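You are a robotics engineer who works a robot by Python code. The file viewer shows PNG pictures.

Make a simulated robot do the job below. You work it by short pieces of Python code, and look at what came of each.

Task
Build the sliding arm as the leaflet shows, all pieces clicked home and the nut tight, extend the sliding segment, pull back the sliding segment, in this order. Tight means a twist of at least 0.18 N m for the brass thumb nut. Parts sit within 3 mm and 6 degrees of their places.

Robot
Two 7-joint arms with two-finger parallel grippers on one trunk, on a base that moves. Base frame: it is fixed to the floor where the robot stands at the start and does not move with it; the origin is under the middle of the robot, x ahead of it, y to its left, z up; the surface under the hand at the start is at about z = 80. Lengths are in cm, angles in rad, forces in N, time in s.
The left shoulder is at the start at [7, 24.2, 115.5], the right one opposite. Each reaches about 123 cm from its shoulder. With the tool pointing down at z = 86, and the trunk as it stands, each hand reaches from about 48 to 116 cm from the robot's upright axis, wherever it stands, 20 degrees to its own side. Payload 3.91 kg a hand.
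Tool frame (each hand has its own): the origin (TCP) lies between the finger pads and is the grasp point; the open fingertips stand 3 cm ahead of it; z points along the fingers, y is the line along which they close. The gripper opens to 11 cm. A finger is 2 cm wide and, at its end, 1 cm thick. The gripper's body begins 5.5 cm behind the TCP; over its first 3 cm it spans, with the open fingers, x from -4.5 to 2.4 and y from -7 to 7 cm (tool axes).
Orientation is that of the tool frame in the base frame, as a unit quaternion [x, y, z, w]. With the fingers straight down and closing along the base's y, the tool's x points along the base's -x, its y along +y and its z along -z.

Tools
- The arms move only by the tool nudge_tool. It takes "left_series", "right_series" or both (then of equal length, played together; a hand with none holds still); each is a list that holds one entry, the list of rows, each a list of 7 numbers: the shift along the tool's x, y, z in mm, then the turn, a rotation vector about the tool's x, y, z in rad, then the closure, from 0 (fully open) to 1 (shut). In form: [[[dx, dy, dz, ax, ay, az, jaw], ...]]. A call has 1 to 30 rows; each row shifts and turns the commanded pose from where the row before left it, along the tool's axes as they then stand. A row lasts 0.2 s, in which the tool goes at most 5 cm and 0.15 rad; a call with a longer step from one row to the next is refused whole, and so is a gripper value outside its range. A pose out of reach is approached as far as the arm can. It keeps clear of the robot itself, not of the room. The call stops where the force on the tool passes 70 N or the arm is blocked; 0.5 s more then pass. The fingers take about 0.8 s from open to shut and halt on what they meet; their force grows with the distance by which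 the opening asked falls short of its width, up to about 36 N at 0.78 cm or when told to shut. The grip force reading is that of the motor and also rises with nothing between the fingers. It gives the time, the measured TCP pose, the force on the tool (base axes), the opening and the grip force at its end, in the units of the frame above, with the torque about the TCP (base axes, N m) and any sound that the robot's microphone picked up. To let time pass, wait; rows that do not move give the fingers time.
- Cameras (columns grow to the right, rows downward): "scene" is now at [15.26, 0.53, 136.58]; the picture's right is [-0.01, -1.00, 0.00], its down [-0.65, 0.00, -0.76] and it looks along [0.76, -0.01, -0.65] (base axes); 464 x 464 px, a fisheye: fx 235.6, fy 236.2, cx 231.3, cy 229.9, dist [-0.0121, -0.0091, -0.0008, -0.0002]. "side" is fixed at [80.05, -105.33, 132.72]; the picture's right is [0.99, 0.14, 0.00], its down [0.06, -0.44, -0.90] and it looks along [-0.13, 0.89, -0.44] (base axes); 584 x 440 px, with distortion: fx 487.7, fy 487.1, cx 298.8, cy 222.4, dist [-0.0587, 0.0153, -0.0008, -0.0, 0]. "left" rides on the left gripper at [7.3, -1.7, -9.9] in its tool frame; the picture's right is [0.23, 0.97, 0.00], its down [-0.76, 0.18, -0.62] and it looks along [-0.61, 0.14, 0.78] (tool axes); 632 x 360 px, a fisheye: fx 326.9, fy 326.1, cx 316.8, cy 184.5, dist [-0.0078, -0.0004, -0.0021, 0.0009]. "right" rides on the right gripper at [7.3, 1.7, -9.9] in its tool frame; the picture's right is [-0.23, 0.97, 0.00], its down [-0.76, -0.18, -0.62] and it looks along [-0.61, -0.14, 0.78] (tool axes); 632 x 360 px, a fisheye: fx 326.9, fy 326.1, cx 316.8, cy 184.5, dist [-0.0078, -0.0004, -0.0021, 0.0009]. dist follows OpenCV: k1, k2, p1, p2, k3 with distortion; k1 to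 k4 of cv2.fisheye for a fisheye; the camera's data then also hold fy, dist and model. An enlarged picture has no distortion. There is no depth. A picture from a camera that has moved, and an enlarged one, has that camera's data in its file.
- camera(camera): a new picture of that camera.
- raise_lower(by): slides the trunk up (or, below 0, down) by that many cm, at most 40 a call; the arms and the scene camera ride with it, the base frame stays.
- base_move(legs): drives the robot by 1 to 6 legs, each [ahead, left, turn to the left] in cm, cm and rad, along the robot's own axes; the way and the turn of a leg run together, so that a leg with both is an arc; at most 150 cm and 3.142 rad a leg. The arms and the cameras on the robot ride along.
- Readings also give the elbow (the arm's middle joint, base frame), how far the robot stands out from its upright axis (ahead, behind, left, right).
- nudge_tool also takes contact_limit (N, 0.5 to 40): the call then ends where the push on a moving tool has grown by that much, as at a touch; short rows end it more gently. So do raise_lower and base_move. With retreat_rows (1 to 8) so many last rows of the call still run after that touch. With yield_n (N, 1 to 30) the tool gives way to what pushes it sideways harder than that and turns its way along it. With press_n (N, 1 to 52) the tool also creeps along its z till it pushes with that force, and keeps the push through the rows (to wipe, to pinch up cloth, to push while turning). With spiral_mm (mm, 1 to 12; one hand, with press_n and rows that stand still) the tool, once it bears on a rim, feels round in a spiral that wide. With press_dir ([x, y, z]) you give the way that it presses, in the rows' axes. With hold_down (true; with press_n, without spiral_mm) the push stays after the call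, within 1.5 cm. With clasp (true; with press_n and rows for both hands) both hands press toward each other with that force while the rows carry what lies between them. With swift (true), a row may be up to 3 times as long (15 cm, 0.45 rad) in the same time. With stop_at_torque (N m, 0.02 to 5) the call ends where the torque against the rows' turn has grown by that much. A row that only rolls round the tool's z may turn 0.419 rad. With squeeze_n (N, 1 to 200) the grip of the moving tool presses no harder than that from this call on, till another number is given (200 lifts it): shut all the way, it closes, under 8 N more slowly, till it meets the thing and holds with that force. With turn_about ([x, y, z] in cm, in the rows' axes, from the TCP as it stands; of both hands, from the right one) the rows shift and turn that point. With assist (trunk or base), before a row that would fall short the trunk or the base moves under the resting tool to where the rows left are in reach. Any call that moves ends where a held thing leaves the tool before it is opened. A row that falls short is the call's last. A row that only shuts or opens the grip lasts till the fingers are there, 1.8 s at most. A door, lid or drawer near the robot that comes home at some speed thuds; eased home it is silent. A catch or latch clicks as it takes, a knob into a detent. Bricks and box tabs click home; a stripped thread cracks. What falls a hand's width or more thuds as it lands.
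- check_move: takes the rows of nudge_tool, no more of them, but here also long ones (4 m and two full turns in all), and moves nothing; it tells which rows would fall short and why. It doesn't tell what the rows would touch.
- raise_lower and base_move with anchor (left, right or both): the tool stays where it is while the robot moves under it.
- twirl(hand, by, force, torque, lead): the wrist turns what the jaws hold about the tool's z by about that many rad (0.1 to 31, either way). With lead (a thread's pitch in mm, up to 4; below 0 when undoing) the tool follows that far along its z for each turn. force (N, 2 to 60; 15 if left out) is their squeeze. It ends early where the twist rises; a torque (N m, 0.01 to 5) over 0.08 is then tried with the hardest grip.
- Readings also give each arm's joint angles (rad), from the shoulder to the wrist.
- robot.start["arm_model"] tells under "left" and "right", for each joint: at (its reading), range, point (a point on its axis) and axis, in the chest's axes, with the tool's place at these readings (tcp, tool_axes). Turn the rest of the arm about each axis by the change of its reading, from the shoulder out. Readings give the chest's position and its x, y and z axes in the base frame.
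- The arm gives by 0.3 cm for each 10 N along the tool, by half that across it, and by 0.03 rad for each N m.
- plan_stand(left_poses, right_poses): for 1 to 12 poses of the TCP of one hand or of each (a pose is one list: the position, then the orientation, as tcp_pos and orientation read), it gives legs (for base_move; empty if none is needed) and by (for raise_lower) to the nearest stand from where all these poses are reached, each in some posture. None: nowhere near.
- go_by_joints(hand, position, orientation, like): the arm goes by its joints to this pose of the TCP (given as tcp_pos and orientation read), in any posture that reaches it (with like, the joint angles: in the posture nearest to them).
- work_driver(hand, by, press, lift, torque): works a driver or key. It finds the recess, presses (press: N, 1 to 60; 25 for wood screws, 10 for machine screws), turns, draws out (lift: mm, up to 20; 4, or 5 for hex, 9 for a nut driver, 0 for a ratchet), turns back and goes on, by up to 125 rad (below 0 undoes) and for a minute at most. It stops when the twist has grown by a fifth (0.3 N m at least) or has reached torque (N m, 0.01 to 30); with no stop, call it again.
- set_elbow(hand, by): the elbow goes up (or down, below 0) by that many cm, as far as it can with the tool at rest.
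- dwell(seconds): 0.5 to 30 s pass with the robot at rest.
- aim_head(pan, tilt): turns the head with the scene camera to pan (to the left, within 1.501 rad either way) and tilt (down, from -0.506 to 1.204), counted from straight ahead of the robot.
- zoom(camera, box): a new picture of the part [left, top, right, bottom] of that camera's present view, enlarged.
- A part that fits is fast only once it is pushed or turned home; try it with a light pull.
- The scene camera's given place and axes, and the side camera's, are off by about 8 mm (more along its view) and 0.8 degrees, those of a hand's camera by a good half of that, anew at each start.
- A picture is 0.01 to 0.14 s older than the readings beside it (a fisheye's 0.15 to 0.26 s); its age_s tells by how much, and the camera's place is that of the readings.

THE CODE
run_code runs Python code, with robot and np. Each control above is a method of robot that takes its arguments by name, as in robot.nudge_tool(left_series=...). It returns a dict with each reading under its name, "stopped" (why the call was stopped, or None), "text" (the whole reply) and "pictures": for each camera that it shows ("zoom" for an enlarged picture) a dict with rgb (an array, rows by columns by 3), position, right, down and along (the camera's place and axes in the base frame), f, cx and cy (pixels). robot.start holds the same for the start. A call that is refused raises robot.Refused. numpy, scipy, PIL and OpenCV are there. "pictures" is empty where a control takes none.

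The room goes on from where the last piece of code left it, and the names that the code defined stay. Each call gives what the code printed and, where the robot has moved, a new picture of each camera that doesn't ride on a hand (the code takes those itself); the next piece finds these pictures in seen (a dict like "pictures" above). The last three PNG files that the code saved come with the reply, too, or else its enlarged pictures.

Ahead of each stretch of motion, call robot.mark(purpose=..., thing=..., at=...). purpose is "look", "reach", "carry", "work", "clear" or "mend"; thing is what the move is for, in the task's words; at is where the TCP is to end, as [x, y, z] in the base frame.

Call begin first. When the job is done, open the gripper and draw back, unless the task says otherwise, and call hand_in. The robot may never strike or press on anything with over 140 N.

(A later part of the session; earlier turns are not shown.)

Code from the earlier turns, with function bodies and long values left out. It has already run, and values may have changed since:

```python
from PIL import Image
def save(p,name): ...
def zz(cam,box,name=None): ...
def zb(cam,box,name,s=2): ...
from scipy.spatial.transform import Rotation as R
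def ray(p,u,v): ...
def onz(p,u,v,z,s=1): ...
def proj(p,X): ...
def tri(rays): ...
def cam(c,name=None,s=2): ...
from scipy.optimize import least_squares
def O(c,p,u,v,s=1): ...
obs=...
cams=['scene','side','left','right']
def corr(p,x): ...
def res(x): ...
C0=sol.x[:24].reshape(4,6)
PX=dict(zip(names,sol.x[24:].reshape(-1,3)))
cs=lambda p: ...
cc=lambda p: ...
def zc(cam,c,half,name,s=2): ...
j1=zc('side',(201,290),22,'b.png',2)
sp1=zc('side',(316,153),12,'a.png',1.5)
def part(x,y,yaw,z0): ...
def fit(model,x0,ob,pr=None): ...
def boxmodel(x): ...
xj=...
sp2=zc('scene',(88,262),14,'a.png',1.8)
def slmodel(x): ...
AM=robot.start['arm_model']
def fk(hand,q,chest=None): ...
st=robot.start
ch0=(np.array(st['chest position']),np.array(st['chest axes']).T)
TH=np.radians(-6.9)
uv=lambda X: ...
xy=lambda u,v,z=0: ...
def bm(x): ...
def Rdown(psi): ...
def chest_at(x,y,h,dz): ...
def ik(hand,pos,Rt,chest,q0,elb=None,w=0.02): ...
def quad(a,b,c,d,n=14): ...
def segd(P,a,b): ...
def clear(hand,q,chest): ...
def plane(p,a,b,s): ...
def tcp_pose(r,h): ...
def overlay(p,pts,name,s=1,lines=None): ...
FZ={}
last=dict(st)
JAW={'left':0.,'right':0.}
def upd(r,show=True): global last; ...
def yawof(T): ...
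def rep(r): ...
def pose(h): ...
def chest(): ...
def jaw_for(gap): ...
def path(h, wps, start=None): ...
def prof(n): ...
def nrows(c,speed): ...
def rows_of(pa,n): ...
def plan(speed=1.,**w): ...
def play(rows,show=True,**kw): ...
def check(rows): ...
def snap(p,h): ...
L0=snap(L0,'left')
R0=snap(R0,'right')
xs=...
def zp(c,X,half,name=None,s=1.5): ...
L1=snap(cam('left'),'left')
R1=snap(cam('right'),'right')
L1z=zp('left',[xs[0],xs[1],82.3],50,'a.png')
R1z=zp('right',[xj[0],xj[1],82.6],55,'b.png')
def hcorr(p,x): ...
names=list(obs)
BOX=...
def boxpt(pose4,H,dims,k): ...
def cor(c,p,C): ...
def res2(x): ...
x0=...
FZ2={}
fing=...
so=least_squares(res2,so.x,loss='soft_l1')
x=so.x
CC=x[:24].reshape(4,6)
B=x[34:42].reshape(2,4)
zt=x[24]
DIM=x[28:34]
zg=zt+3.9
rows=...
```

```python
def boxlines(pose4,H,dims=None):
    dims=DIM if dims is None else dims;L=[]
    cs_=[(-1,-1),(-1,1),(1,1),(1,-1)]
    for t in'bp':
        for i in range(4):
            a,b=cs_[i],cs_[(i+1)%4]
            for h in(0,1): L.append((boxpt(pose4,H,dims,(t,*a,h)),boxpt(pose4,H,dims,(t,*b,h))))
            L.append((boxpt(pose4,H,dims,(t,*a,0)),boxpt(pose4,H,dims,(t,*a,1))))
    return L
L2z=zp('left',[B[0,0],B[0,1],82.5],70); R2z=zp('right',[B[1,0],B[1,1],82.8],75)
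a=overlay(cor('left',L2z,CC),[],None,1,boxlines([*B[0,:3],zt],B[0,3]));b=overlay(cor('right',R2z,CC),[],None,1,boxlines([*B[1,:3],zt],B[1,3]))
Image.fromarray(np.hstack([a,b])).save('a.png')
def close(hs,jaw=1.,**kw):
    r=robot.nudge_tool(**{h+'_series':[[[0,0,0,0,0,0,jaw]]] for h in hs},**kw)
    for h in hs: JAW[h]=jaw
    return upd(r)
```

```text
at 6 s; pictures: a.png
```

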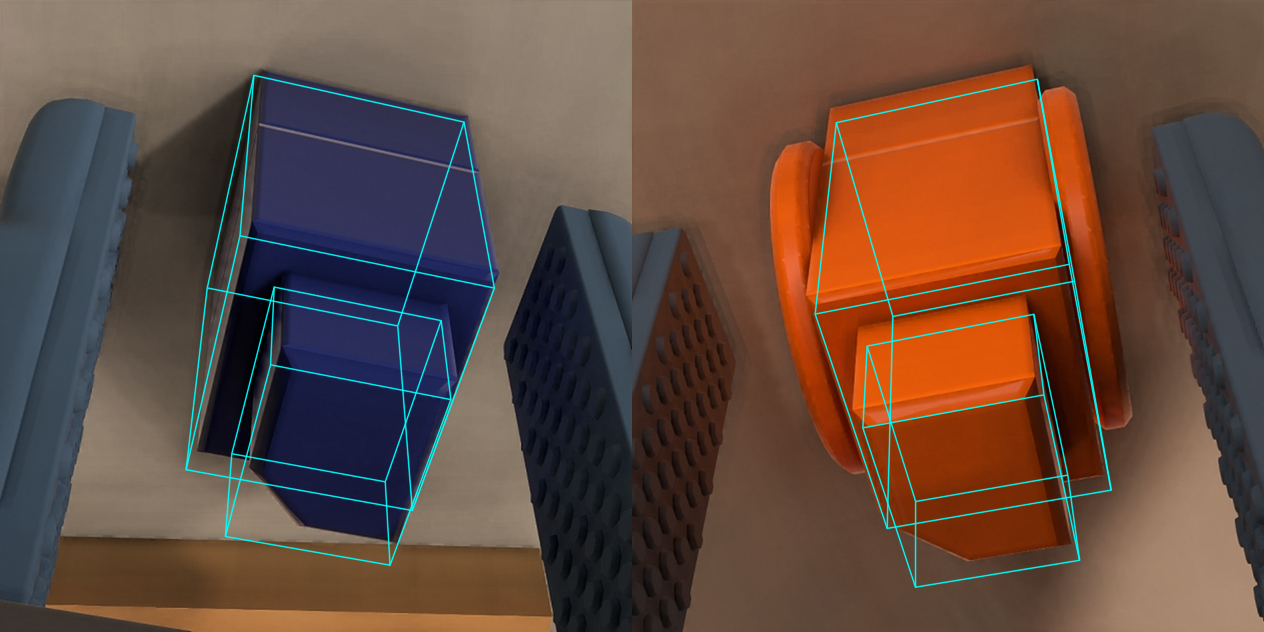

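```python
r=upd(robot.nudge_tool(left_series=[[[0,1.8,0,0,0,0,jaw_for(3.8)],[0,0,0,0,0,0,1]]],right_series=[[[0,2.0,0,0,0,0,jaw_for(4.6)],[0,0,0,0,0,0,1]]]))
JAW.update(left=1.,right=1.)
L3z=zp('left',[B[0,0],B[0,1],82.5],70,'a.png'); R3z=zp('right',[B[1,0],B[1,1],82.8],75,'b.png')
```

```text
t 7.7 stopped: None
  left [62.03 48.43 83.99] yaw -18.4 lean [-0.26 -0.19] gap 2.31 grip 35.9 F [-0.1, 0.5, 0.2] T [0.0, 0.01, 0.02] 
     q [-0.88  1.93  0.49  2.04  1.59 -1.1   0.38] elb uv [ 16.  77. 126.]
  right [ 50.83 -35.66  84.15] yaw -98.6 lean [-0.04 -0.48] gap 3.08 grip 36.0 F [0.4, 0.0, 0.6] T [-0.02, 0.0, -0.01] 
     q [ 1.35  1.35 -1.62  2.37 -1.81  1.42 -0.38] elb uv [ 31. -73. 112.]
  * left joints allow a turn about the tool's z of [3.316, -2.618]
  * right joints allow a turn about the tool's z of [3.316, -2.618]
at 8 s; pictures: scene, side, a.png, b.png
```

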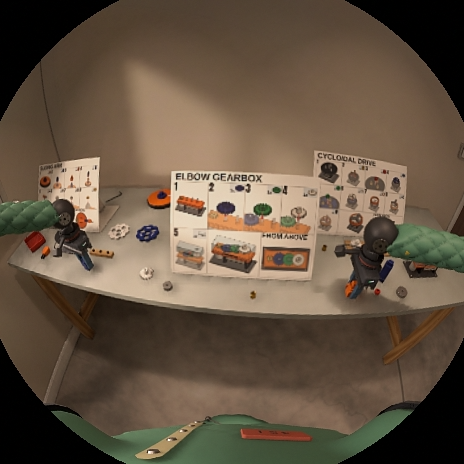

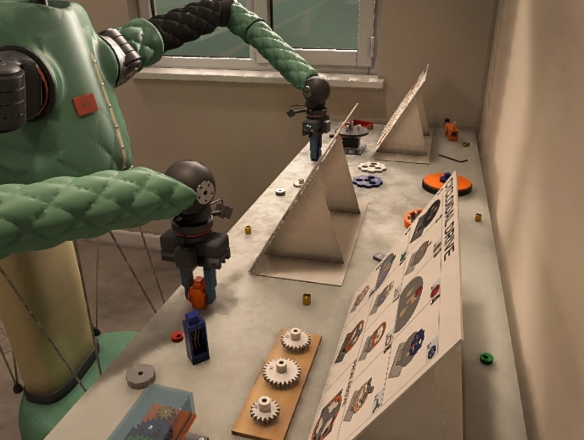

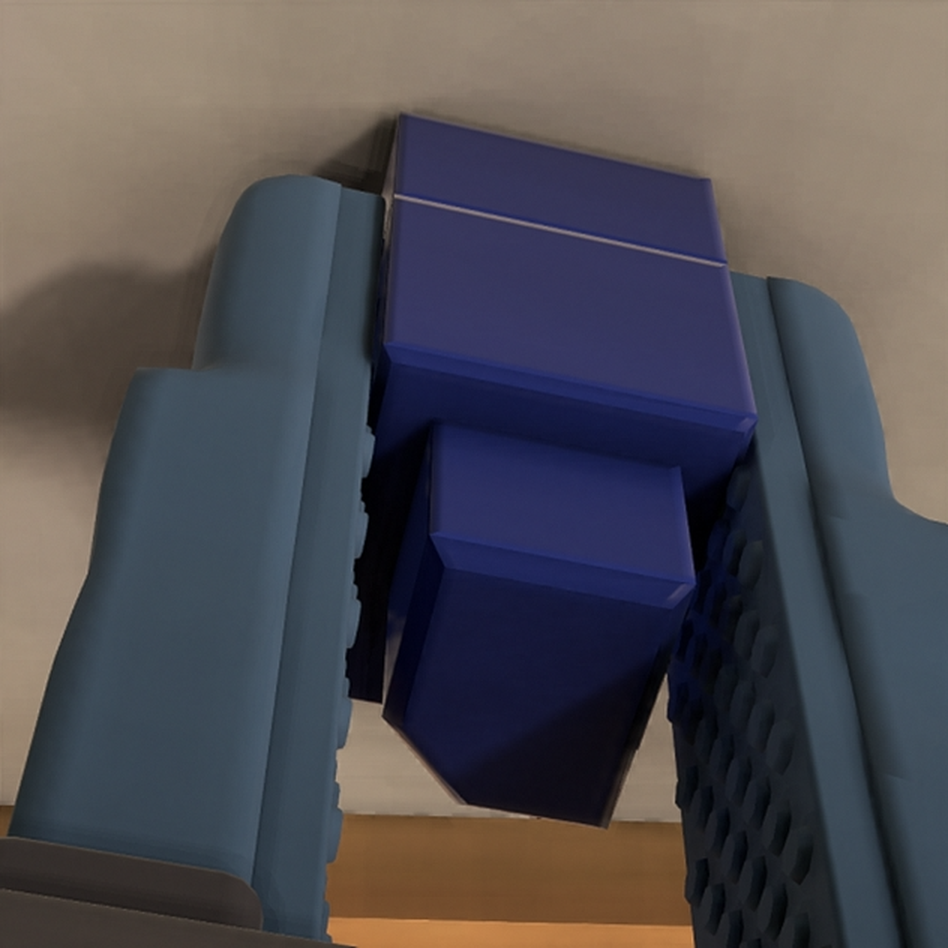

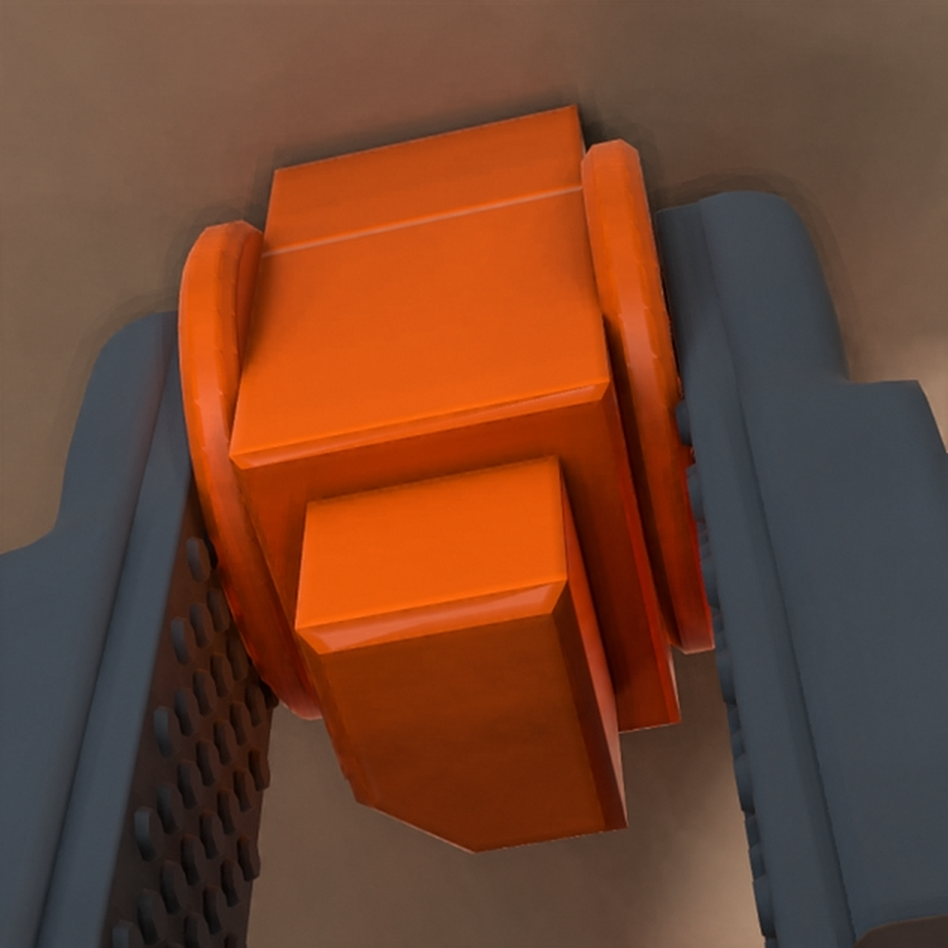

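```python
Dn=np.diag([-1.,1,-1])
def local(p):
    # corrected hand picture expressed in the hand's own upright frame (X=-x,Y=y,Z=-z, origin TCP)
    q=cor(p['hand'],p,CC);t,T=p['tool'];M=(T@Dn).T;q=dict(q)
    q['position']=M@(q['position']-t)
    for k in('right','down','along'):q[k]=M@q[k]
    return q
def fit6(p,ob,ptf,x0,s,tiltsig=None):
    q=local(p)
    def f(x):
        Rm=R.from_rotvec(x[3:6]).as_matrix();r=[]
        for k,u,v in ob:
            o,d=ray(q,(u+.5)/s-.5,(v+.5)/s-.5);r+=list(np.cross(x[:3]+Rm@np.array(ptf(k))-o,d)/0.012)
        if tiltsig: r+=list(x[3:5]/tiltsig)
        return r
    so=least_squares(f,x0);print('fit pos',so.x[:3],'rot deg',np.degrees(so.x[3:6]),'rms mm %.2f'%(np.sqrt(np.mean(so.fun**2))*.12));return so.x
HS,HJ=B[0,3],B[1,3]
bp=lambda H:(lambda k:boxpt([0,0,0,0],H,DIM,k))
gS=fit6(L3z,[(('b',-1,-1,0),400,113),(('b',-1,1,0),711,178),(('b',-1,-1,1),384,341),(('b',-1,1,1),758,416),(('p',-1,-1,0),436,421),(('p',-1,1,0),681,467),(('p',-1,-1,1),429,532),(('p',-1,1,1),695,583),(('p',1,1,1),609,828)],bp(HS),[0,0,-3.8,0,0,0],1.5,0.01)
gJ=fit6(R3z,[(('b',-1,-1,0),275,169),(('b',-1,1,0),577,105),(('b',-1,-1,1),229,456),(('b',-1,1,1),610,380),(('b',1,1,1),680,723),(('p',-1,-1,0),308,502),(('p',-1,1,0),557,456),(('p',-1,-1,1),295,628),(('p',-1,1,1),568,580),(('p',1,1,1),628,828)],bp(HJ),[0,0,-3.8,0,0,0],1.5,0.01)
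robot.mark(purpose='carry',thing='short blue post and orange joint',at=[62.,48.4,116.])
r=upd(robot.raise_lower(by=32));print(r['chest position'],r['trunk travel left (down, up)'],r['stands out'])
```

```text
fit pos [ 0.19  0.1  -3.91] rot deg [-0.16 -0.79  0.16] rms mm 0.07
fit pos [-0.04 -0.14 -4.1 ] rot deg [-0.08  0.3  -0.44] rms mm 0.05
t 12.1 stopped: None
  left [ 62.18  48.5  116.1 ] yaw -18.4 lean [-0.26 -0.19] gap 2.28 grip 36.0 F [-0.6, 0.2, -0.4] T [-0.03, -0.04, 0.03] 
     q [-0.88  1.93  0.49  2.04  1.59 -1.09  0.38] elb uv [ 16.  77. 158.]
  right [ 51.11 -35.6  116.07] yaw -98.6 lean [-0.04 -0.48] gap 3.1 grip 34.6 F [0.4, 0.1, 0.3] T [0.01, 0.01, 0.0] 
     q [ 1.36  1.35 -1.64  2.37 -1.81  1.42 -0.38] elb uv [ 31. -73. 144.]
[0.96, 0.04, 147.43] [-92.0, 2.0] [69.1, 27.0, 84.0, 84.4]
at 12 s; pictures: scene, side
```

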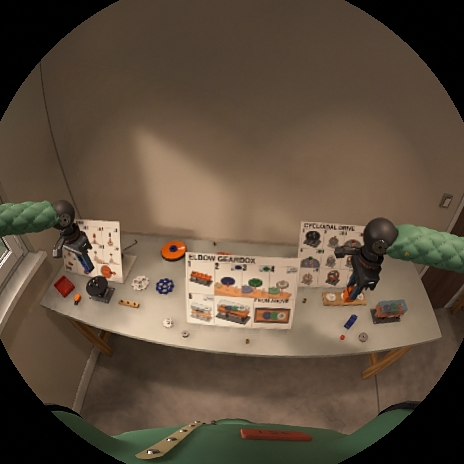

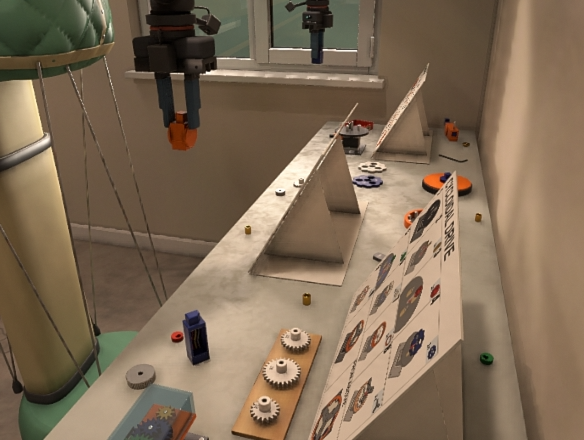

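```python
sb=zp('scene',[102,29,82.5],18,'a.png',2)
rows=plan(left=[((80,8,117),-70,None),((81,7,88),-70,None)])
print(len(rows['left']),check(rows))
ch=chest();q0=np.array(last['left_joint angles'])
for el in[(45,50,150),(45,45,170),(45,50,125)]:
    q1,e=ik('left',np.array([80,8,117.]),Rdown(np.radians(-70)),ch,np.array([1.5,.6,-1.8,1.5,1.8,-1.2,0]),elb=np.array(el,float))
    print(q1,e,fk('left',q1,ch)[2][3])
    for f in np.linspace(0,1,6):
        t,T,pts,_=fk('left',q0+(q1-q0)*f,ch);print('   ',t,T[:,2],pts[3])
```

```text
19 left hand would fall short: row 9, 10, 11, 12, 13, 14, 15, 16, 17, 18, 19 (row 9: joint 1, 2 at its end (1 is at the shoulder); short by 2.8 cm and 0.052 rad; another posture of the arm reaches the last pose; with assist the robot looks for a place from which the rows are in reach)
[ 1.61  0.56 -1.85  1.67  1.59 -1.31 -0.12] 0.002537426255145023 [ 54.9   49.38 148.8 ]
    [ 61.51  48.06 116.68] [ 0.  0. -1.] [ 25.06  73.77 158.45]
    [ 56.92  59.88 113.96] [ 0.04 -0.1  -0.99] [ 12.28  77.65 150.74]
    [ 58.17  54.61 105.58] [ 0.04 -0.32 -0.95] [ 11.86  76.63 136.51]
    [ 66.34  37.04 102.42] [-0.04 -0.46 -0.89] [ 24.54  70.9  127.22]
    [ 74.02  18.01 107.51] [-0.12 -0.36 -0.93] [ 42.58  61.38 131.22]
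    [ 80.   8. 117.] [ 0. -0. -1.] [ 54.9   49.38 148.8 ]
[ 1.98  0.35 -2.4   1.67  1.99 -0.9  -0.22] 0.004757991192270504 [ 55.57  40.03 165.73]
    [ 61.51  48.06 116.68] [ 0.  0. -1.] [ 25.06  73.77 158.45]
    [ 55.88  57.83 111.22] [ 0.05 -0.23 -0.97] [ 11.26  77.82 148.61]
    [ 58.97  45.06 101.83] [ 0.06 -0.55 -0.84] [ 14.35  75.32 132.41]
    [ 66.42  20.97 101.67] [-0.1  -0.68 -0.73] [ 32.37  66.93 126.63]
    [ 70.59   4.51 106.93] [-0.22 -0.48 -0.85] [ 51.09  54.48 139.62]
    [ 80.   8. 117.] [ 0. -0. -1.] [ 55.57  40.03 165.73]
[ 1.05  0.5  -1.06  1.67  1.13 -1.82 -0.23] 0.0025837911658547737 [ 50.59  46.98 124.98]
    [ 61.51  48.06 116.68] [ 0.  0. -1.] [ 25.06  73.77 158.45]
    [ 57.46  61.29 115.45] [ 0.02  0.   -1.  ] [ 12.51  77.66 150.13]
    [ 56.8   61.05 107.98] [-0.01 -0.12 -0.99] [  9.53  76.59 135.58]
    [ 63.6   48.6  102.46] [-0.06 -0.23 -0.97] [ 17.9   70.61 122.52]
    [ 73.55  28.89 105.58] [-0.09 -0.21 -0.97] [ 33.99  60.38 117.98]
    [ 80.   8. 117.] [ 0. -0. -1.] [ 50.59  46.98 124.98]
at 12 s; pictures: scene, side, a.png
```

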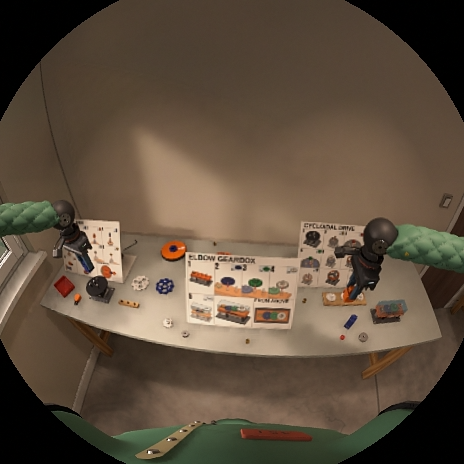

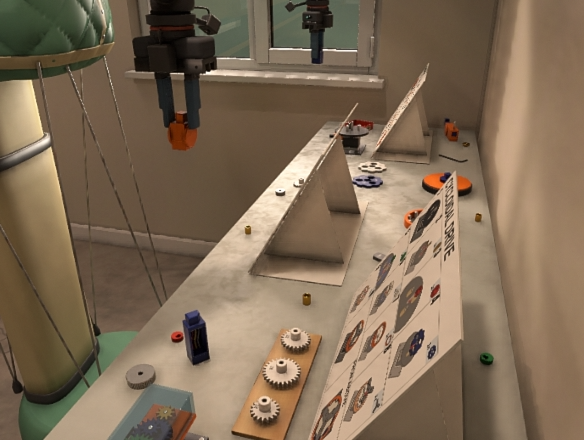

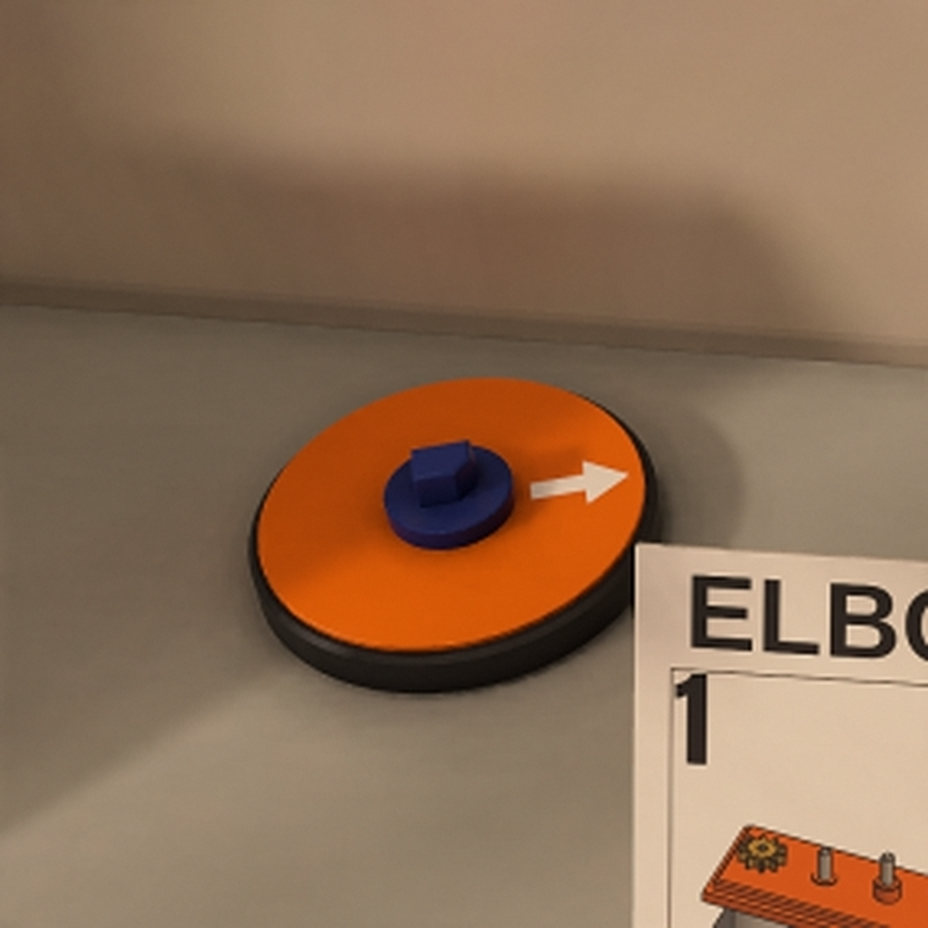

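```python
Q=cor('scene',sb,CC)
print('arrow',onz(Q,531,491,zt+2,2),onz(Q,628,475,zt+2,2),'hub',onz(Q,449,490,zt+2.8,2))
tp=np.array([79,10,124.])
q1,e=ik('left',tp,Rdown(np.radians(-65)),ch,np.array([1.5,.6,-1.8,1.5,1.8,-1.2,0]),elb=np.array([45,46,162.]))
print(q1,e)
for f in np.linspace(0,1,9):
    t,T,pts,_=fk('left',q0+(q1-q0)*f,ch);print('   ',t,T[:,2],pts[3])
quat=lambda M:[float(v) for v in R.from_matrix(M).as_quat()]
robot.mark(purpose='carry',thing='short blue post',at=[float(v) for v in tp])
try:
    r=upd(robot.go_by_joints(hand='left',position=[float(v) for v in tp],orientation=quat(Rdown(np.radians(-65))),like=[float(v) for v in q1]))
    print(r['stands out'])
except robot.Refused as e: print('refused',e)
```

```text
arrow [102.45  26.48  82.22] [103.16  23.21  82.22] hub [101.75  29.06  83.02]
[ 1.94  0.52 -2.17  1.73  1.86 -1.13 -0.09] 0.0011359769970262293
    [ 61.51  48.06 116.68] [ 0.  0. -1.] [ 25.06  73.77 158.45]
    [ 58.17  56.77 116.22] [ 0.03 -0.08 -1.  ] [ 15.48  76.84 154.92]
    [ 56.46  57.76 112.04] [ 0.06 -0.24 -0.97] [ 10.66  77.87 146.82]
    [ 58.58  51.39 107.37] [ 0.06 -0.41 -0.91] [ 12.29  76.8  137.55]
    [ 63.47  39.85 105.51] [ 0.02 -0.55 -0.84] [ 19.95  73.74 130.91]
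    [ 68.42  26.58 107.4 ] [-0.07 -0.58 -0.81] [ 31.31  68.93 129.85]
    [ 71.87  15.35 111.61] [-0.14 -0.5  -0.85] [ 42.87  62.74 135.62]
    [ 74.75   9.29 116.74] [-0.13 -0.29 -0.95] [ 51.05  55.55 147.57]
    [ 79.  10. 124.] [ 0. -0. -1.] [ 53.15  47.73 163.35]
refused it found no way there; nothing moved
at 12 s; pictures: scene, side
```

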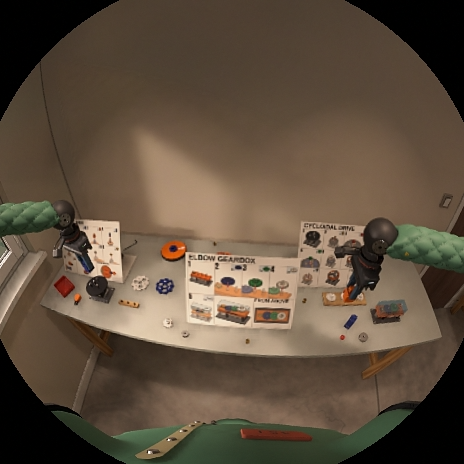

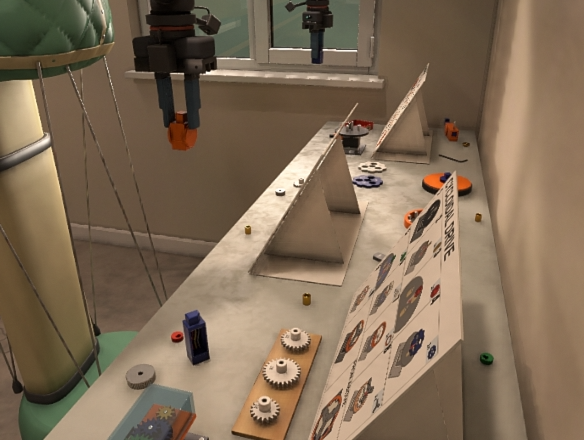

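```python
def pathstats(h,qa,qb,ch):
    P=np.array([fk(h,qa+(qb-qa)*f,ch)[0] for f in np.linspace(0,1,13)])
    dev=max(segd(np.array([p]),P[0],P[-1]) for p in P)
    return round(min(P[0,2],P[-1,2])-P[:,2].min(),1),round(dev,1)
out=[]
for p in[(79,10,124),(79,10,135),(79,10,145),(75,25,130),(75,25,140),(70,35,125),(70,35,135),(65,42,122),(79,10,110)]:
    for el in[(45,50,125),(45,50,150),(45,45,175)]:
        q1,e=ik('left',np.array(p,float),Rdown(np.radians(-50)),ch,np.array([1.5,.6,-1.8,1.5,1.8,-1.2,0]),elb=np.array(el,float))
        print(p,q1,round(e,2),fk('left',q1,ch)[2][3].round(0),pathstats('left',q0,q1,ch))
```

```text
(79, 10, 124) [ 1.05  0.5  -0.94  1.73  1.15 -1.96  0.12] 0.0 [ 51.  47. 126.] (np.float64(9.8), np.float64(15.4))
(79, 10, 124) [ 1.63  0.62 -1.74  1.73  1.6  -1.43  0.22] 0.0 [ 53.  52. 150.] (np.float64(9.5), np.float64(12.8))
(79, 10, 124) [ 2.12  0.37 -2.45  1.73  2.09 -0.92  0.07] 0.0 [ 52.  41. 172.] (np.float64(12.3), np.float64(16.4))
(79, 10, 135) [ 1.25  0.53 -1.01  1.72  1.34 -1.99  0.19] 0.01 [ 54.  49. 135.] (np.float64(4.3), np.float64(13.8))
(79, 10, 135) [ 1.63  0.63 -1.53  1.72  1.63 -1.63  0.22] 0.0 [ 53.  53. 151.] (np.float64(4.4), np.float64(12.5))
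(79, 10, 135) [ 2.2   0.44 -2.34  1.72  2.13 -1.09  0.05] 0.0 [ 49.  44. 175.] (np.float64(7.7), np.float64(14.8))
(79, 10, 145) [ 1.46  0.55 -1.1   1.68  1.52 -1.99  0.23] 0.01 [ 55.  49. 144.] (np.float64(0.5), np.float64(13.7))
(79, 10, 145) [ 1.63  0.6  -1.35  1.68  1.65 -1.82  0.22] 0.0 [ 54.  51. 151.] (np.float64(0.5), np.float64(13.0))
(79, 10, 145) [ 2.24  0.49 -2.21  1.68  2.15 -1.28  0.04] 0.0 [ 47.  46. 177.] (np.float64(4.1), np.float64(12.7))
(75, 25, 130) [ 1.06  0.76 -0.85  1.87  1.3  -1.99  0.04] 0.01 [ 44.  59. 130.] (np.float64(1.2), np.float64(13.5))
(75, 25, 130) [ 1.66  0.9  -1.67  1.87  1.62 -1.53  0.09] 0.0 [ 43.  64. 151.] (np.float64(2.4), np.float64(12.0))
(75, 25, 130) [ 2.29  0.62 -2.55  1.87  2.06 -0.99 -0.06] 0.0 [ 43.  54. 175.] (np.float64(7.8), np.float64(17.0))
(75, 25, 140) [ 1.3   0.8  -0.99  1.84  1.49 -1.99  0.09] 0.01 [ 46.  61. 139.] (np.float64(0.0), np.float64(13.2))
(75, 25, 140) [ 1.55  0.88 -1.33  1.84  1.62 -1.79  0.1 ] 0.0 [ 44.  63. 148.] (np.float64(0.0), np.float64(12.5))
(75, 25, 140) [ 2.42  0.61 -2.55  1.84  2.19 -1.1  -0.14] 0.01 [ 39.  53. 180.] (np.float64(4.7), np.float64(17.5))
(70, 35, 125) [ 0.79  0.89 -0.62  1.97  1.23 -1.99 -0.1 ] 0.01 [ 35.  65. 125.] (np.float64(0.0), np.float64(13.2))
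(70, 35, 125) [ 1.89  1.06 -2.05  1.97  1.65 -1.33 -0.01] 0.01 [ 35.  69. 155.] (np.float64(3.4), np.float64(12.0))
(70, 35, 125) [ 2.25  0.88 -2.55  1.97  1.84 -1.05 -0.07] 0.01 [ 37.  64. 168.] (np.float64(7.2), np.float64(13.3))
(70, 35, 135) [ 1.07  0.97 -0.79  1.96  1.43 -1.99 -0.02] 0.01 [ 37.  67. 134.] (np.float64(0.0), np.float64(13.2))
(70, 35, 135) [ 1.53  1.1  -1.4   1.96  1.61 -1.7  -0.01] 0.01 [ 35.  70. 147.] (np.float64(0.0), np.float64(12.7))
(70, 35, 135) [ 2.41  0.88 -2.55  1.96  1.97 -1.16 -0.13] 0.01 [ 34.  64. 173.] (np.float64(3.0), np.float64(13.0))
(65, 42, 122) [ 0.53  0.97 -0.38  2.04  1.19 -1.99 -0.21] 0.01 [ 26.  68. 122.] (np.float64(0.0), np.float64(13.2))
(65, 42, 122) [ 2.24  1.09 -2.55  2.04  1.69 -1.13 -0.1 ] 0.01 [ 30.  71. 162.] (np.float64(5.7), np.float64(12.3))
(65, 42, 122) [ 2.24  1.09 -2.55  2.04  1.69 -1.13 -0.1 ] 0.02 [ 30.  71. 162.] (np.float64(5.8), np.float64(12.3))
(79, 10, 110) [ 1.02  0.55 -1.15  1.67  1.12 -1.7   0.11] 0.0 [ 49.  49. 124.] (np.float64(10.9), np.float64(17.5))
(79, 10, 110) [ 1.61  0.56 -1.97  1.67  1.57 -1.18  0.23] 0.0 [ 55.  50. 148.] (np.float64(11.4), np.float64(16.6))
(79, 10, 110) [ 1.96  0.29 -2.54  1.67  2.02 -0.74  0.11] 0.01 [ 57.  37. 165.] (np.float64(13.3), np.float64(18.9))
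at 12 s; pictures: none, as the robot has not moved
```

```python
tp=np.array([78,14,134.])
q1,e=ik('left',tp,Rdown(np.radians(-62)),ch,np.array([1.5,.6,-1.8,1.5,1.8,-1.2,0]),elb=np.array([45,50,152.]))
print(q1,e,pathstats('left',q0,q1,ch))
robot.mark(purpose='carry',thing='short blue post',at=[float(v) for v in tp])
try:
    r=upd(robot.go_by_joints(hand='left',position=[float(v) for v in tp],orientation=quat(Rdown(np.radians(-62))),like=[float(v) for v in q1]))
    print(r['stands out'])
except robot.Refused as e: print('refused',e)
```

```text
[ 1.69  0.7  -1.63  1.77  1.67 -1.57 -0.02] 0.0006705047801880181 (np.float64(3.8), np.float64(12.1))
refused it found no way there; nothing moved
at 12 s; pictures: scene, side
```

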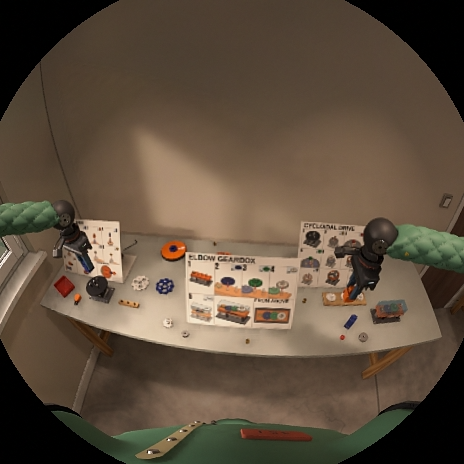

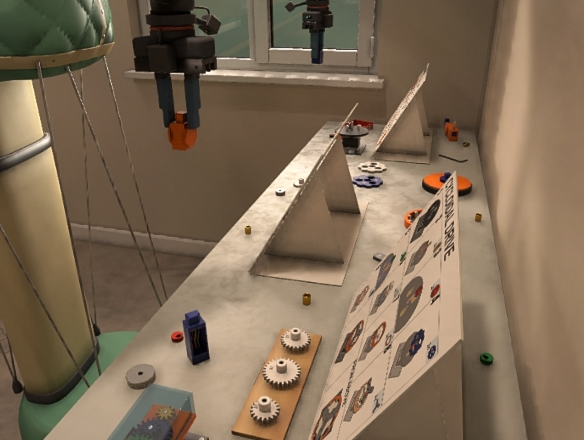

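```python
def try_joints(h,cands,purpose,thing,seed):
    ch=chest();q0=np.array(last[h+'_joint angles'])
    for p,ps,el in cands:
        p=np.array(p,float);Rt=Rdown(np.radians(ps)) if np.isscalar(ps) else ps
        q1,e=ik(h,p,Rt,ch,np.array(seed,float),elb=np.array(el,float))
        print(p,q1,round(e,2),pathstats(h,q0,q1,ch))
        robot.mark(purpose=purpose,thing=thing,at=[float(v) for v in p])
        try:
            r=upd(robot.go_by_joints(hand=h,position=[float(v) for v in p],orientation=quat(Rt),like=[float(v) for v in q1]));print(r['stands out']);return r
        except robot.Refused as ex: print('  refused',ex)
r=try_joints('left',[((76,20,134),-55,(45,50,140)),((75,25,132),-50,(45,50,140)),((75,25,130),-50,(45,50,128)),((75,22,140),-50,(45,50,145)),((70,35,126),-40,(45,50,135)),((70,35,125),-40,(45,50,122)),((65,42,122),-30,(45,50,122))],'carry','short blue post',[1.2,.7,-1.2,1.8,1.4,-1.7,0])
```

```text
[ 76.  20. 134.] [ 1.27  0.75 -1.07  1.84  1.43 -1.91  0.05] 0.0 (np.float64(0.9), np.float64(12.8))
t 21.8 stopped: None
  left [ 75.98  20.07 133.94] yaw -55.3 lean [-0.26  0.  ] gap 2.28 grip 36.3 F [0.5, 0.0, -0.9] T [0.02, 0.02, -0.03] 
     q [ 1.32  0.77 -1.13  1.86  1.47 -1.87  0.07] elb uv [ 40.  65. 139.]
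  right [ 50.99 -35.81 116.24] yaw -98.6 lean [-0.02 -0.32] gap 3.1 grip 35.2 F [0.2, -0.1, 0.0] T [-0.01, 0.0, 0.0] 
     q [ 1.36  1.35 -1.64  2.38 -1.81  1.42 -0.38] elb uv [ 31. -73. 144.]
[82.3, 27.0, 68.7, 84.7]
at 22 s; pictures: scene, side
```

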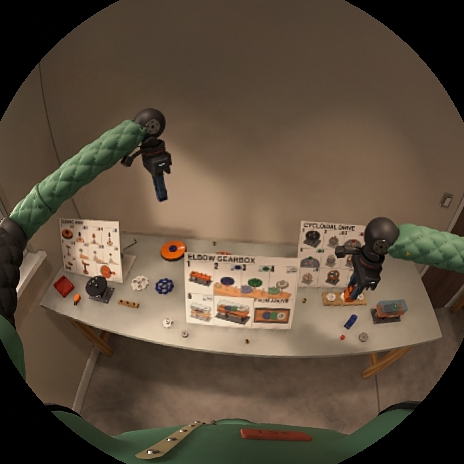

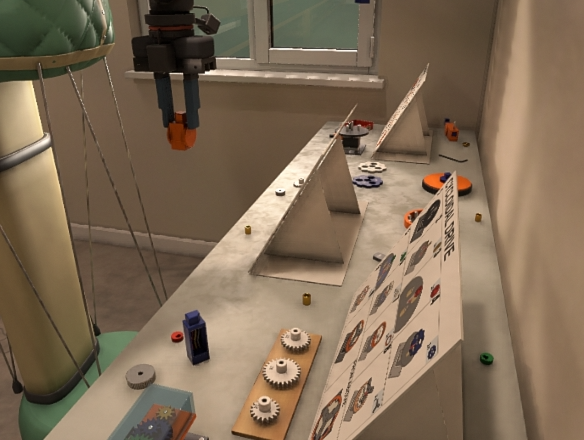

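```python
x_,y_,h_=last['robot x, y, heading'];g=xy(17,33);d=g[:2]-[x_,y_];th=TH-h_
a=R.from_euler('z',-h_-th/2).apply([d[0],d[1],0])
robot.mark(purpose='carry',thing='short blue post and orange joint',at=[float(v) for v in xy(93,53,134)])
r=upd(robot.base_move(legs=[[float(a[0]),float(a[1]),float(th)]]));print(r['robot x, y, heading'],uv(np.array([*r['robot x, y, heading'][:2],0])),r['stands out'],r['chest position'])
L4=snap(cam('left','a.png'),'left')
```

```text
t 24.9 stopped: None
  left [ 98.89  41.65 133.93] yaw -62.2 lean [-0.41 -0.02] gap 2.28 grip 35.9 F [-0.3, -0.3, -0.5] T [0.0, 0.01, -0.02] 
     q [ 1.32  0.77 -1.13  1.86  1.47 -1.87  0.07] elb uv [ 65.  93. 139.]
  right [ 67.17 -10.67 116.2 ] yaw -105.7 lean [-0.14 -0.39] gap 3.1 grip 34.7 F [0.1, 0.7, 0.4] T [0.01, 0.0, 0.0] 
     q [ 1.36  1.35 -1.64  2.38 -1.81  1.42 -0.38] elb uv [ 39. -43. 144.]
[20.57, 30.81, -0.128] [16.72 33.06  0.  ] [82.3, 27.0, 68.8, 84.6] [22.27, 30.72, 147.41]
at 25 s; pictures: scene, side, a.png
```

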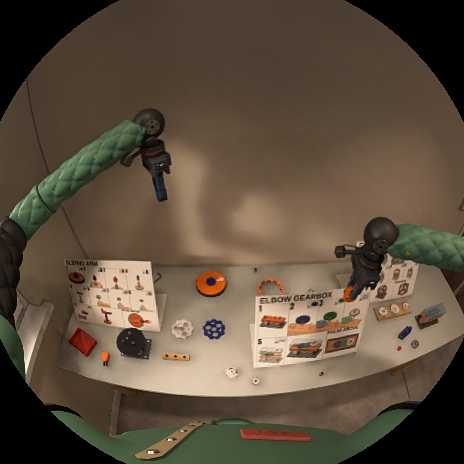

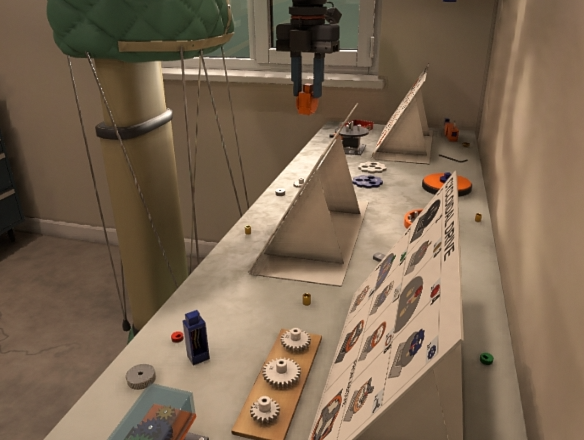

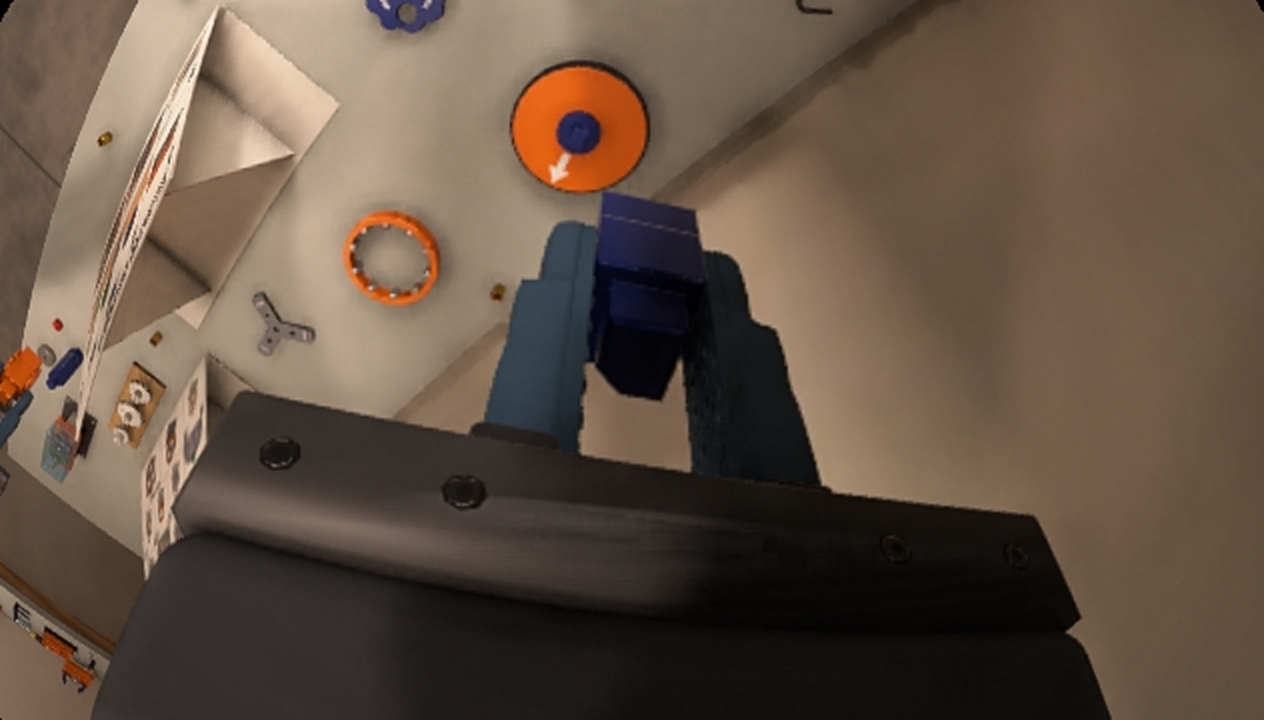

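```python
Q=cor('left',L4,CC)
print('hub',onz(Q,579,131,zt+2.8,2),'disc',onz(Q,580,127,zt+2,2),'arrow',onz(Q,568,155,zt+2,2),onz(Q,554,184,zt+2,2))
def simrows(h,rows,q=None,ch=None,start=None,W=None):
    ch=ch or chest();q=np.array(last[h+'_joint angles'] if q is None else q,float)
    t,T=start or pose(h);off=t-fk(h,q,ch)[0];t=t-off;lo,hi=np.array(AM[h]['range']).T;out=[]
    W=np.ones(7) if W is None else W
    for r in rows:
        for k in range(4):
            tt=t+T@np.array(r[:3])/10*(k+1)/4;TT=T@R.from_rotvec(np.array(r[3:6])*(k+1)/4).as_matrix()
            for it in range(3):
                a,A,pts,ax=fk(h,q,ch);Jm=np.r_[np.cross(ax,a-pts).T/100,ax.T]
                e=np.r_[(tt-a)/100,R.from_matrix(TT@A.T).as_rotvec()]
                w=W.copy()
                for rep_ in range(3):
                    dq=(w[:,None]*Jm.T)@np.linalg.solve(Jm@(w[:,None]*Jm.T)+1e-5*np.eye(6),e)
                    bad=((q+dq>hi-.02)&(dq>0))|((q+dq<lo+.02)&(dq<0))
                    if not (bad&(w>0)).any(): break
                    w[bad]=0
                q=q+dq
        t,T=tt,TT;out.append((q.copy(),np.linalg.norm(fk(h,q,ch)[0]-t)))
    return out
for h,w in(('left',[((58,51,96),-14,0),((62.09,48.42,90.5),-18.2,0)]),('right',[((53,-10,108),-40,0),((50.5,-31,98),-88,0),((51.1,-36,91.5),-98.4,0)])):
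    pa=path(h,w,tcp_pose(st,h));o=simrows(h,rows_of(pa,16),st[h+'_joint angles'],ch0,tcp_pose(st,h));print(h,o[-1],uv(fk(h,o[-1][0],ch0)[2][3]))
def predict(rows,every=3):
    for h in rows:
        o=simrows(h,rows[h])
        for i in list(range(len(o)-1,-1,-every))[::-1]:
            c=clear(h,o[i][0],chest());print(h,i,o[i][0],'err %.1f'%o[i][1],{k:(float(v) if k!='elb' else v) for k,v in c.items()})
rows=plan(left=[((101.5,30.5,104),-76,None),((102,29.1,92),-77,None)]);print(check(rows));predict(rows)
```

```text
hub [102.06  29.15  83.02] disc [101.98  29.3   82.22] arrow [102.94  26.21  82.22] [103.83  22.78  82.22]
left (array([-0.8 ,  1.88,  0.56,  2.07,  1.64, -1.24,  0.37]), np.float64(7.461581776336396e-12)) [ 13.32  77.2  126.11]
right (array([ 1.03,  1.36, -1.1 ,  2.39, -1.68,  1.61, -0.42]), np.float64(1.6729773603295363e-11)) [ 29.22 -73.54 109.54]
every row is in reach
left 2 [ 1.25  0.7  -1.19  1.82  1.38 -1.79  0.02] err 0.0 {'fore': 30.8, 'upper': 30.5, 'tool': 22.9, 'elb': array([ 66.,  89., 135.])}
left 5 [ 1.16  0.62 -1.28  1.72  1.25 -1.66 -0.09] err 0.0 {'fore': 22.1, 'upper': 25.8, 'tool': 16.5, 'elb': array([ 67.,  85., 130.])}
left 8 [ 1.07  0.54 -1.35  1.59  1.14 -1.52 -0.2 ] err 0.0 {'fore': 12.8, 'upper': 22.3, 'tool': 14.5, 'elb': array([ 67.,  82., 125.])}
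left 11 [ 1.    0.49 -1.39  1.46  1.08 -1.41 -0.25] err 0.0 {'fore': 7.0, 'upper': 20.4, 'tool': 15.4, 'elb': array([ 67.,  79., 121.])}
at 25 s; pictures: scene, side
```

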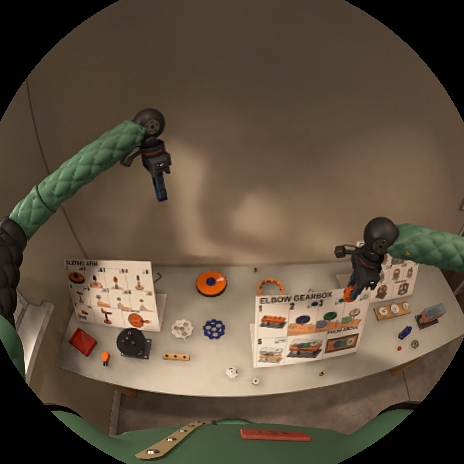

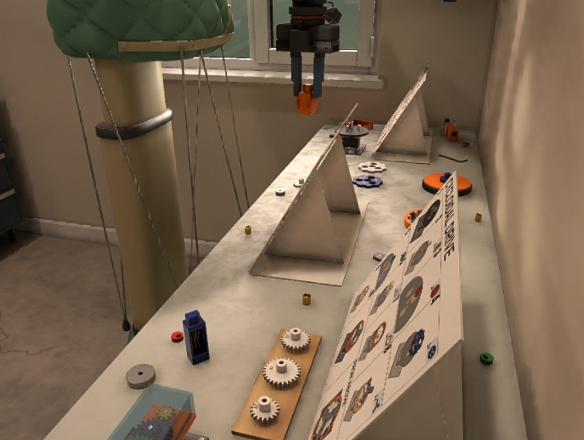

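```python
ch=chest();t0,T0=pose('left');qn=np.array(last['left_joint angles']);off=t0-fk('left',qn,ch)[0]
for dz in(0,15,25,32,38):
    el=np.array(last['left_elbow'])
    best=None
    q=qn.copy()
    # walk along the null space until the elbow has risen by dz
    for it in range(600):
        a,A,pts,ax=fk('left',q,ch)
        if pts[3][2]-fk('left',qn,ch)[2][3][2]>=dz or q[2]<-2.53: break
        Jm=np.r_[np.cross(ax,a-pts).T/100,ax.T];n=np.linalg.svd(Jm)[2][-1];n*=-np.sign(n[2])
        q=q+0.01*n+np.linalg.pinv(Jm)@np.r_[(t0-off-a)/100,R.from_matrix(T0@A.T).as_rotvec()]
    print('dz',dz,q,uv(fk('left',q,ch)[2][3]))
    s=(t0,T0)
    for nm,w in(('site',[((101.5,30.5,104),-76,1),((102,29.1,87),-77,1)]),('wait',[((102,32,105),-77,0),((104,60,120),-85,0)]),('slider',[((110.3,83,112),-87,0),((110.3,83.3,85),-87,0)]),('top',[((110.3,83,115),-87,0),((102,29,112),-77,0)]),('nut',[((112,68,115),-20,0),((114.2,71.6,83.4),-7,0)])):
        pa=path('left',w,s);o=simrows('left',rows_of(pa,20),q,ch,s);q=o[-1][0];s=(np.array(w[-1][0],float),Rdown(np.radians(w[-1][1])))
        cl=[clear('left',k[0],ch) for k in o]
        print('   ',nm,q,'err %.1f'%max(k[1] for k in o),'fore',min(c['fore'] for c in cl),'elb',cl[-1]['elb'],'max v',max(c['elb'][1] for c in cl))
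```

```text
dz 0 [ 1.32  0.77 -1.13  1.86  1.47 -1.87  0.07] [ 65.11  91.98 139.15]
    site [ 0.96  0.46 -1.41  1.39  1.06 -1.35 -0.28] err 0.0 fore 4.5 elb [ 66.  78. 119.] max v 92.0
    wait [ 1.19  1.01 -1.21  1.75  1.38 -1.63 -0.66] err 0.0 fore 4.9 elb [ 55. 101. 137.] max v 101.0
    slider [ 0.9   0.91 -1.29  1.04  1.35 -1.14 -1.27] err 0.0 fore -0.8 elb [ 54.  97. 126.] max v 104.0
    top [ 1.17  0.55 -1.31  1.65  1.23 -1.64 -0.17] err 0.0 fore 0.5 elb [ 69.  82. 130.] max v 104.0
    nut [ 0.89  0.74 -1.21  0.99  1.22 -1.2   0.22] err 0.0 fore -0.8 elb [ 58.  91. 122.] max v 99.0
dz 15 [ 1.74  0.82 -1.68  1.86  1.7  -1.55  0.07] [ 63.92  93.69 154.17]
    site [ 1.25  0.44 -1.88  1.39  1.34 -1.09 -0.17] err 0.0 fore 7.6 elb [ 72.  77. 131.] max v 93.0
    wait [ 1.62  1.02 -1.78  1.75  1.57 -1.39 -0.64] err 0.0 fore 8.2 elb [ 56. 101. 148.] max v 101.0
    slider [ 1.19  0.91 -1.84  1.04  1.66 -0.95 -1.26] err 0.0 fore 0.9 elb [ 58.  97. 133.] max v 104.0
    top [ 1.52  0.56 -1.79  1.65  1.5  -1.32 -0.11] err 0.0 fore 2.0 elb [ 72.  82. 144.] max v 104.0
    nut [ 1.18  0.76 -1.82  0.99  1.61 -0.98  0.26] err 0.0 fore 2.2 elb [ 63.  91. 131.] max v 100.0
dz 25 [ 2.02  0.76 -2.05  1.86  1.85 -1.34  0.02] [ 62.88  91.5  164.34]
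    site [ 1.43  0.36 -2.18  1.39  1.54 -0.89 -0.14] err 0.0 fore 10.5 elb [ 75.  73. 138.] max v 91.0
    wait [ 1.89  0.96 -2.16  1.75  1.7  -1.22 -0.65] err 0.0 fore 11.1 elb [ 57.  99. 156.] max v 99.0
    slider [ 1.34  0.87 -2.16  1.04  1.87 -0.84 -1.29] err 0.0 fore 1.7 elb [ 61.  96. 137.] max v 103.0
    top [ 1.74  0.48 -2.11  1.65  1.69 -1.1  -0.12] err 0.0 fore 2.9 elb [ 74.  79. 154.] max v 103.0
    nut [ 1.34  0.7  -2.18  0.99  1.88 -0.84  0.23] err 0.0 fore 4.0 elb [ 66.  89. 136.] max v 98.0
dz 32 [ 2.19  0.68 -2.28  1.86  1.98 -1.19 -0.03] [ 62.07  88.26 171.16]
    site [ 1.52  0.29 -2.36  1.39  1.7  -0.77 -0.15] err 0.0 fore 12.4 elb [ 77.  69. 142.] max v 88.0
    wait [ 2.04  0.88 -2.39  1.75  1.81 -1.09 -0.68] err 0.0 fore 13.0 elb [ 58.  97. 162.] max v 97.0
    slider [ 1.41  0.83 -2.33  1.04  2.01 -0.78 -1.32] err 0.0 fore 2.2 elb [ 62.  95. 139.] max v 101.0
    top [ 1.86  0.4  -2.3   1.65  1.84 -0.96 -0.15] err 0.0 fore 3.3 elb [ 74.  75. 160.] max v 102.0
    nut [ 1.42  0.65 -2.4   0.99  2.08 -0.76  0.18] err 0.0 fore 4.8 elb [ 69.  87. 138.] max v 95.0
dz 38 [ 2.31  0.57 -2.48  1.86  2.12 -1.04 -0.12] [ 61.25  83.75 177.24]
    site [ 1.6   0.2  -2.53  1.39  1.87 -0.64 -0.19] err 0.0 fore 14.0 elb [ 78.  65. 146.] max v 83.0
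    wait [ 2.13  0.81 -2.55  1.75  1.91 -1.   -0.71] err 0.0 fore 14.5 elb [ 59.  94. 166.] max v 94.0
    slider [ 1.45  0.8  -2.42  1.04  2.09 -0.74 -1.35] err 0.0 fore 2.4 elb [ 64.  94. 140.] max v 100.0
    top [ 1.93  0.34 -2.41  1.65  1.94 -0.86 -0.19] err 0.0 fore 3.5 elb [ 74.  72. 163.] max v 100.0
    nut [ 1.44  0.63 -2.45  0.99  2.14 -0.73  0.16] err 0.0 fore 5.1 elb [ 69.  87. 139.] max v 94.0
at 25 s; pictures: none, as the robot has not moved
```

```python
robot.mark(purpose='carry',thing='short blue post',at=[102.,29.2,91.5])
r=upd(robot.set_elbow(hand='left',by=35))
rows=plan(left=[((101.5,30.3,104),-75,None),((101.95,29.3,91.5),-75.5,None)]);print(check(rows));predict(rows,6)
```

```text
t 28.2 stopped: None
  left [ 98.87  41.39 134.02] yaw -62.2 lean [-0.41 -0.02] gap 2.28 grip 36.6 F [0.3, 0.2, -0.5] T [0.02, -0.02, -0.02] 
     q [ 2.26  0.62 -2.4   1.86  2.05 -1.1  -0.07] elb uv [ 61.  87. 174.]
  right [ 67.06 -10.83 116.08] yaw -105.8 lean [-0.11 -0.23] gap 3.1 grip 34.7 F [0.4, -0.4, 0.0] T [-0.01, 0.0, 0.0] 
     q [ 1.36  1.35 -1.64  2.38 -1.81  1.42 -0.37] elb uv [ 39. -43. 144.]
every row is in reach
left 5 [ 1.96  0.41 -2.41  1.72  1.91 -0.88 -0.09] err 0.0 {'fore': 28.9, 'upper': 54.0, 'tool': 16.7, 'elb': array([ 73.,  76., 164.])}
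left 11 [ 1.63  0.27 -2.45  1.46  1.8  -0.72 -0.14] err 0.0 {'fore': 15.6, 'upper': 37.5, 'tool': 15.0, 'elb': array([ 77.,  68., 148.])}
at 28 s; pictures: scene, side
```

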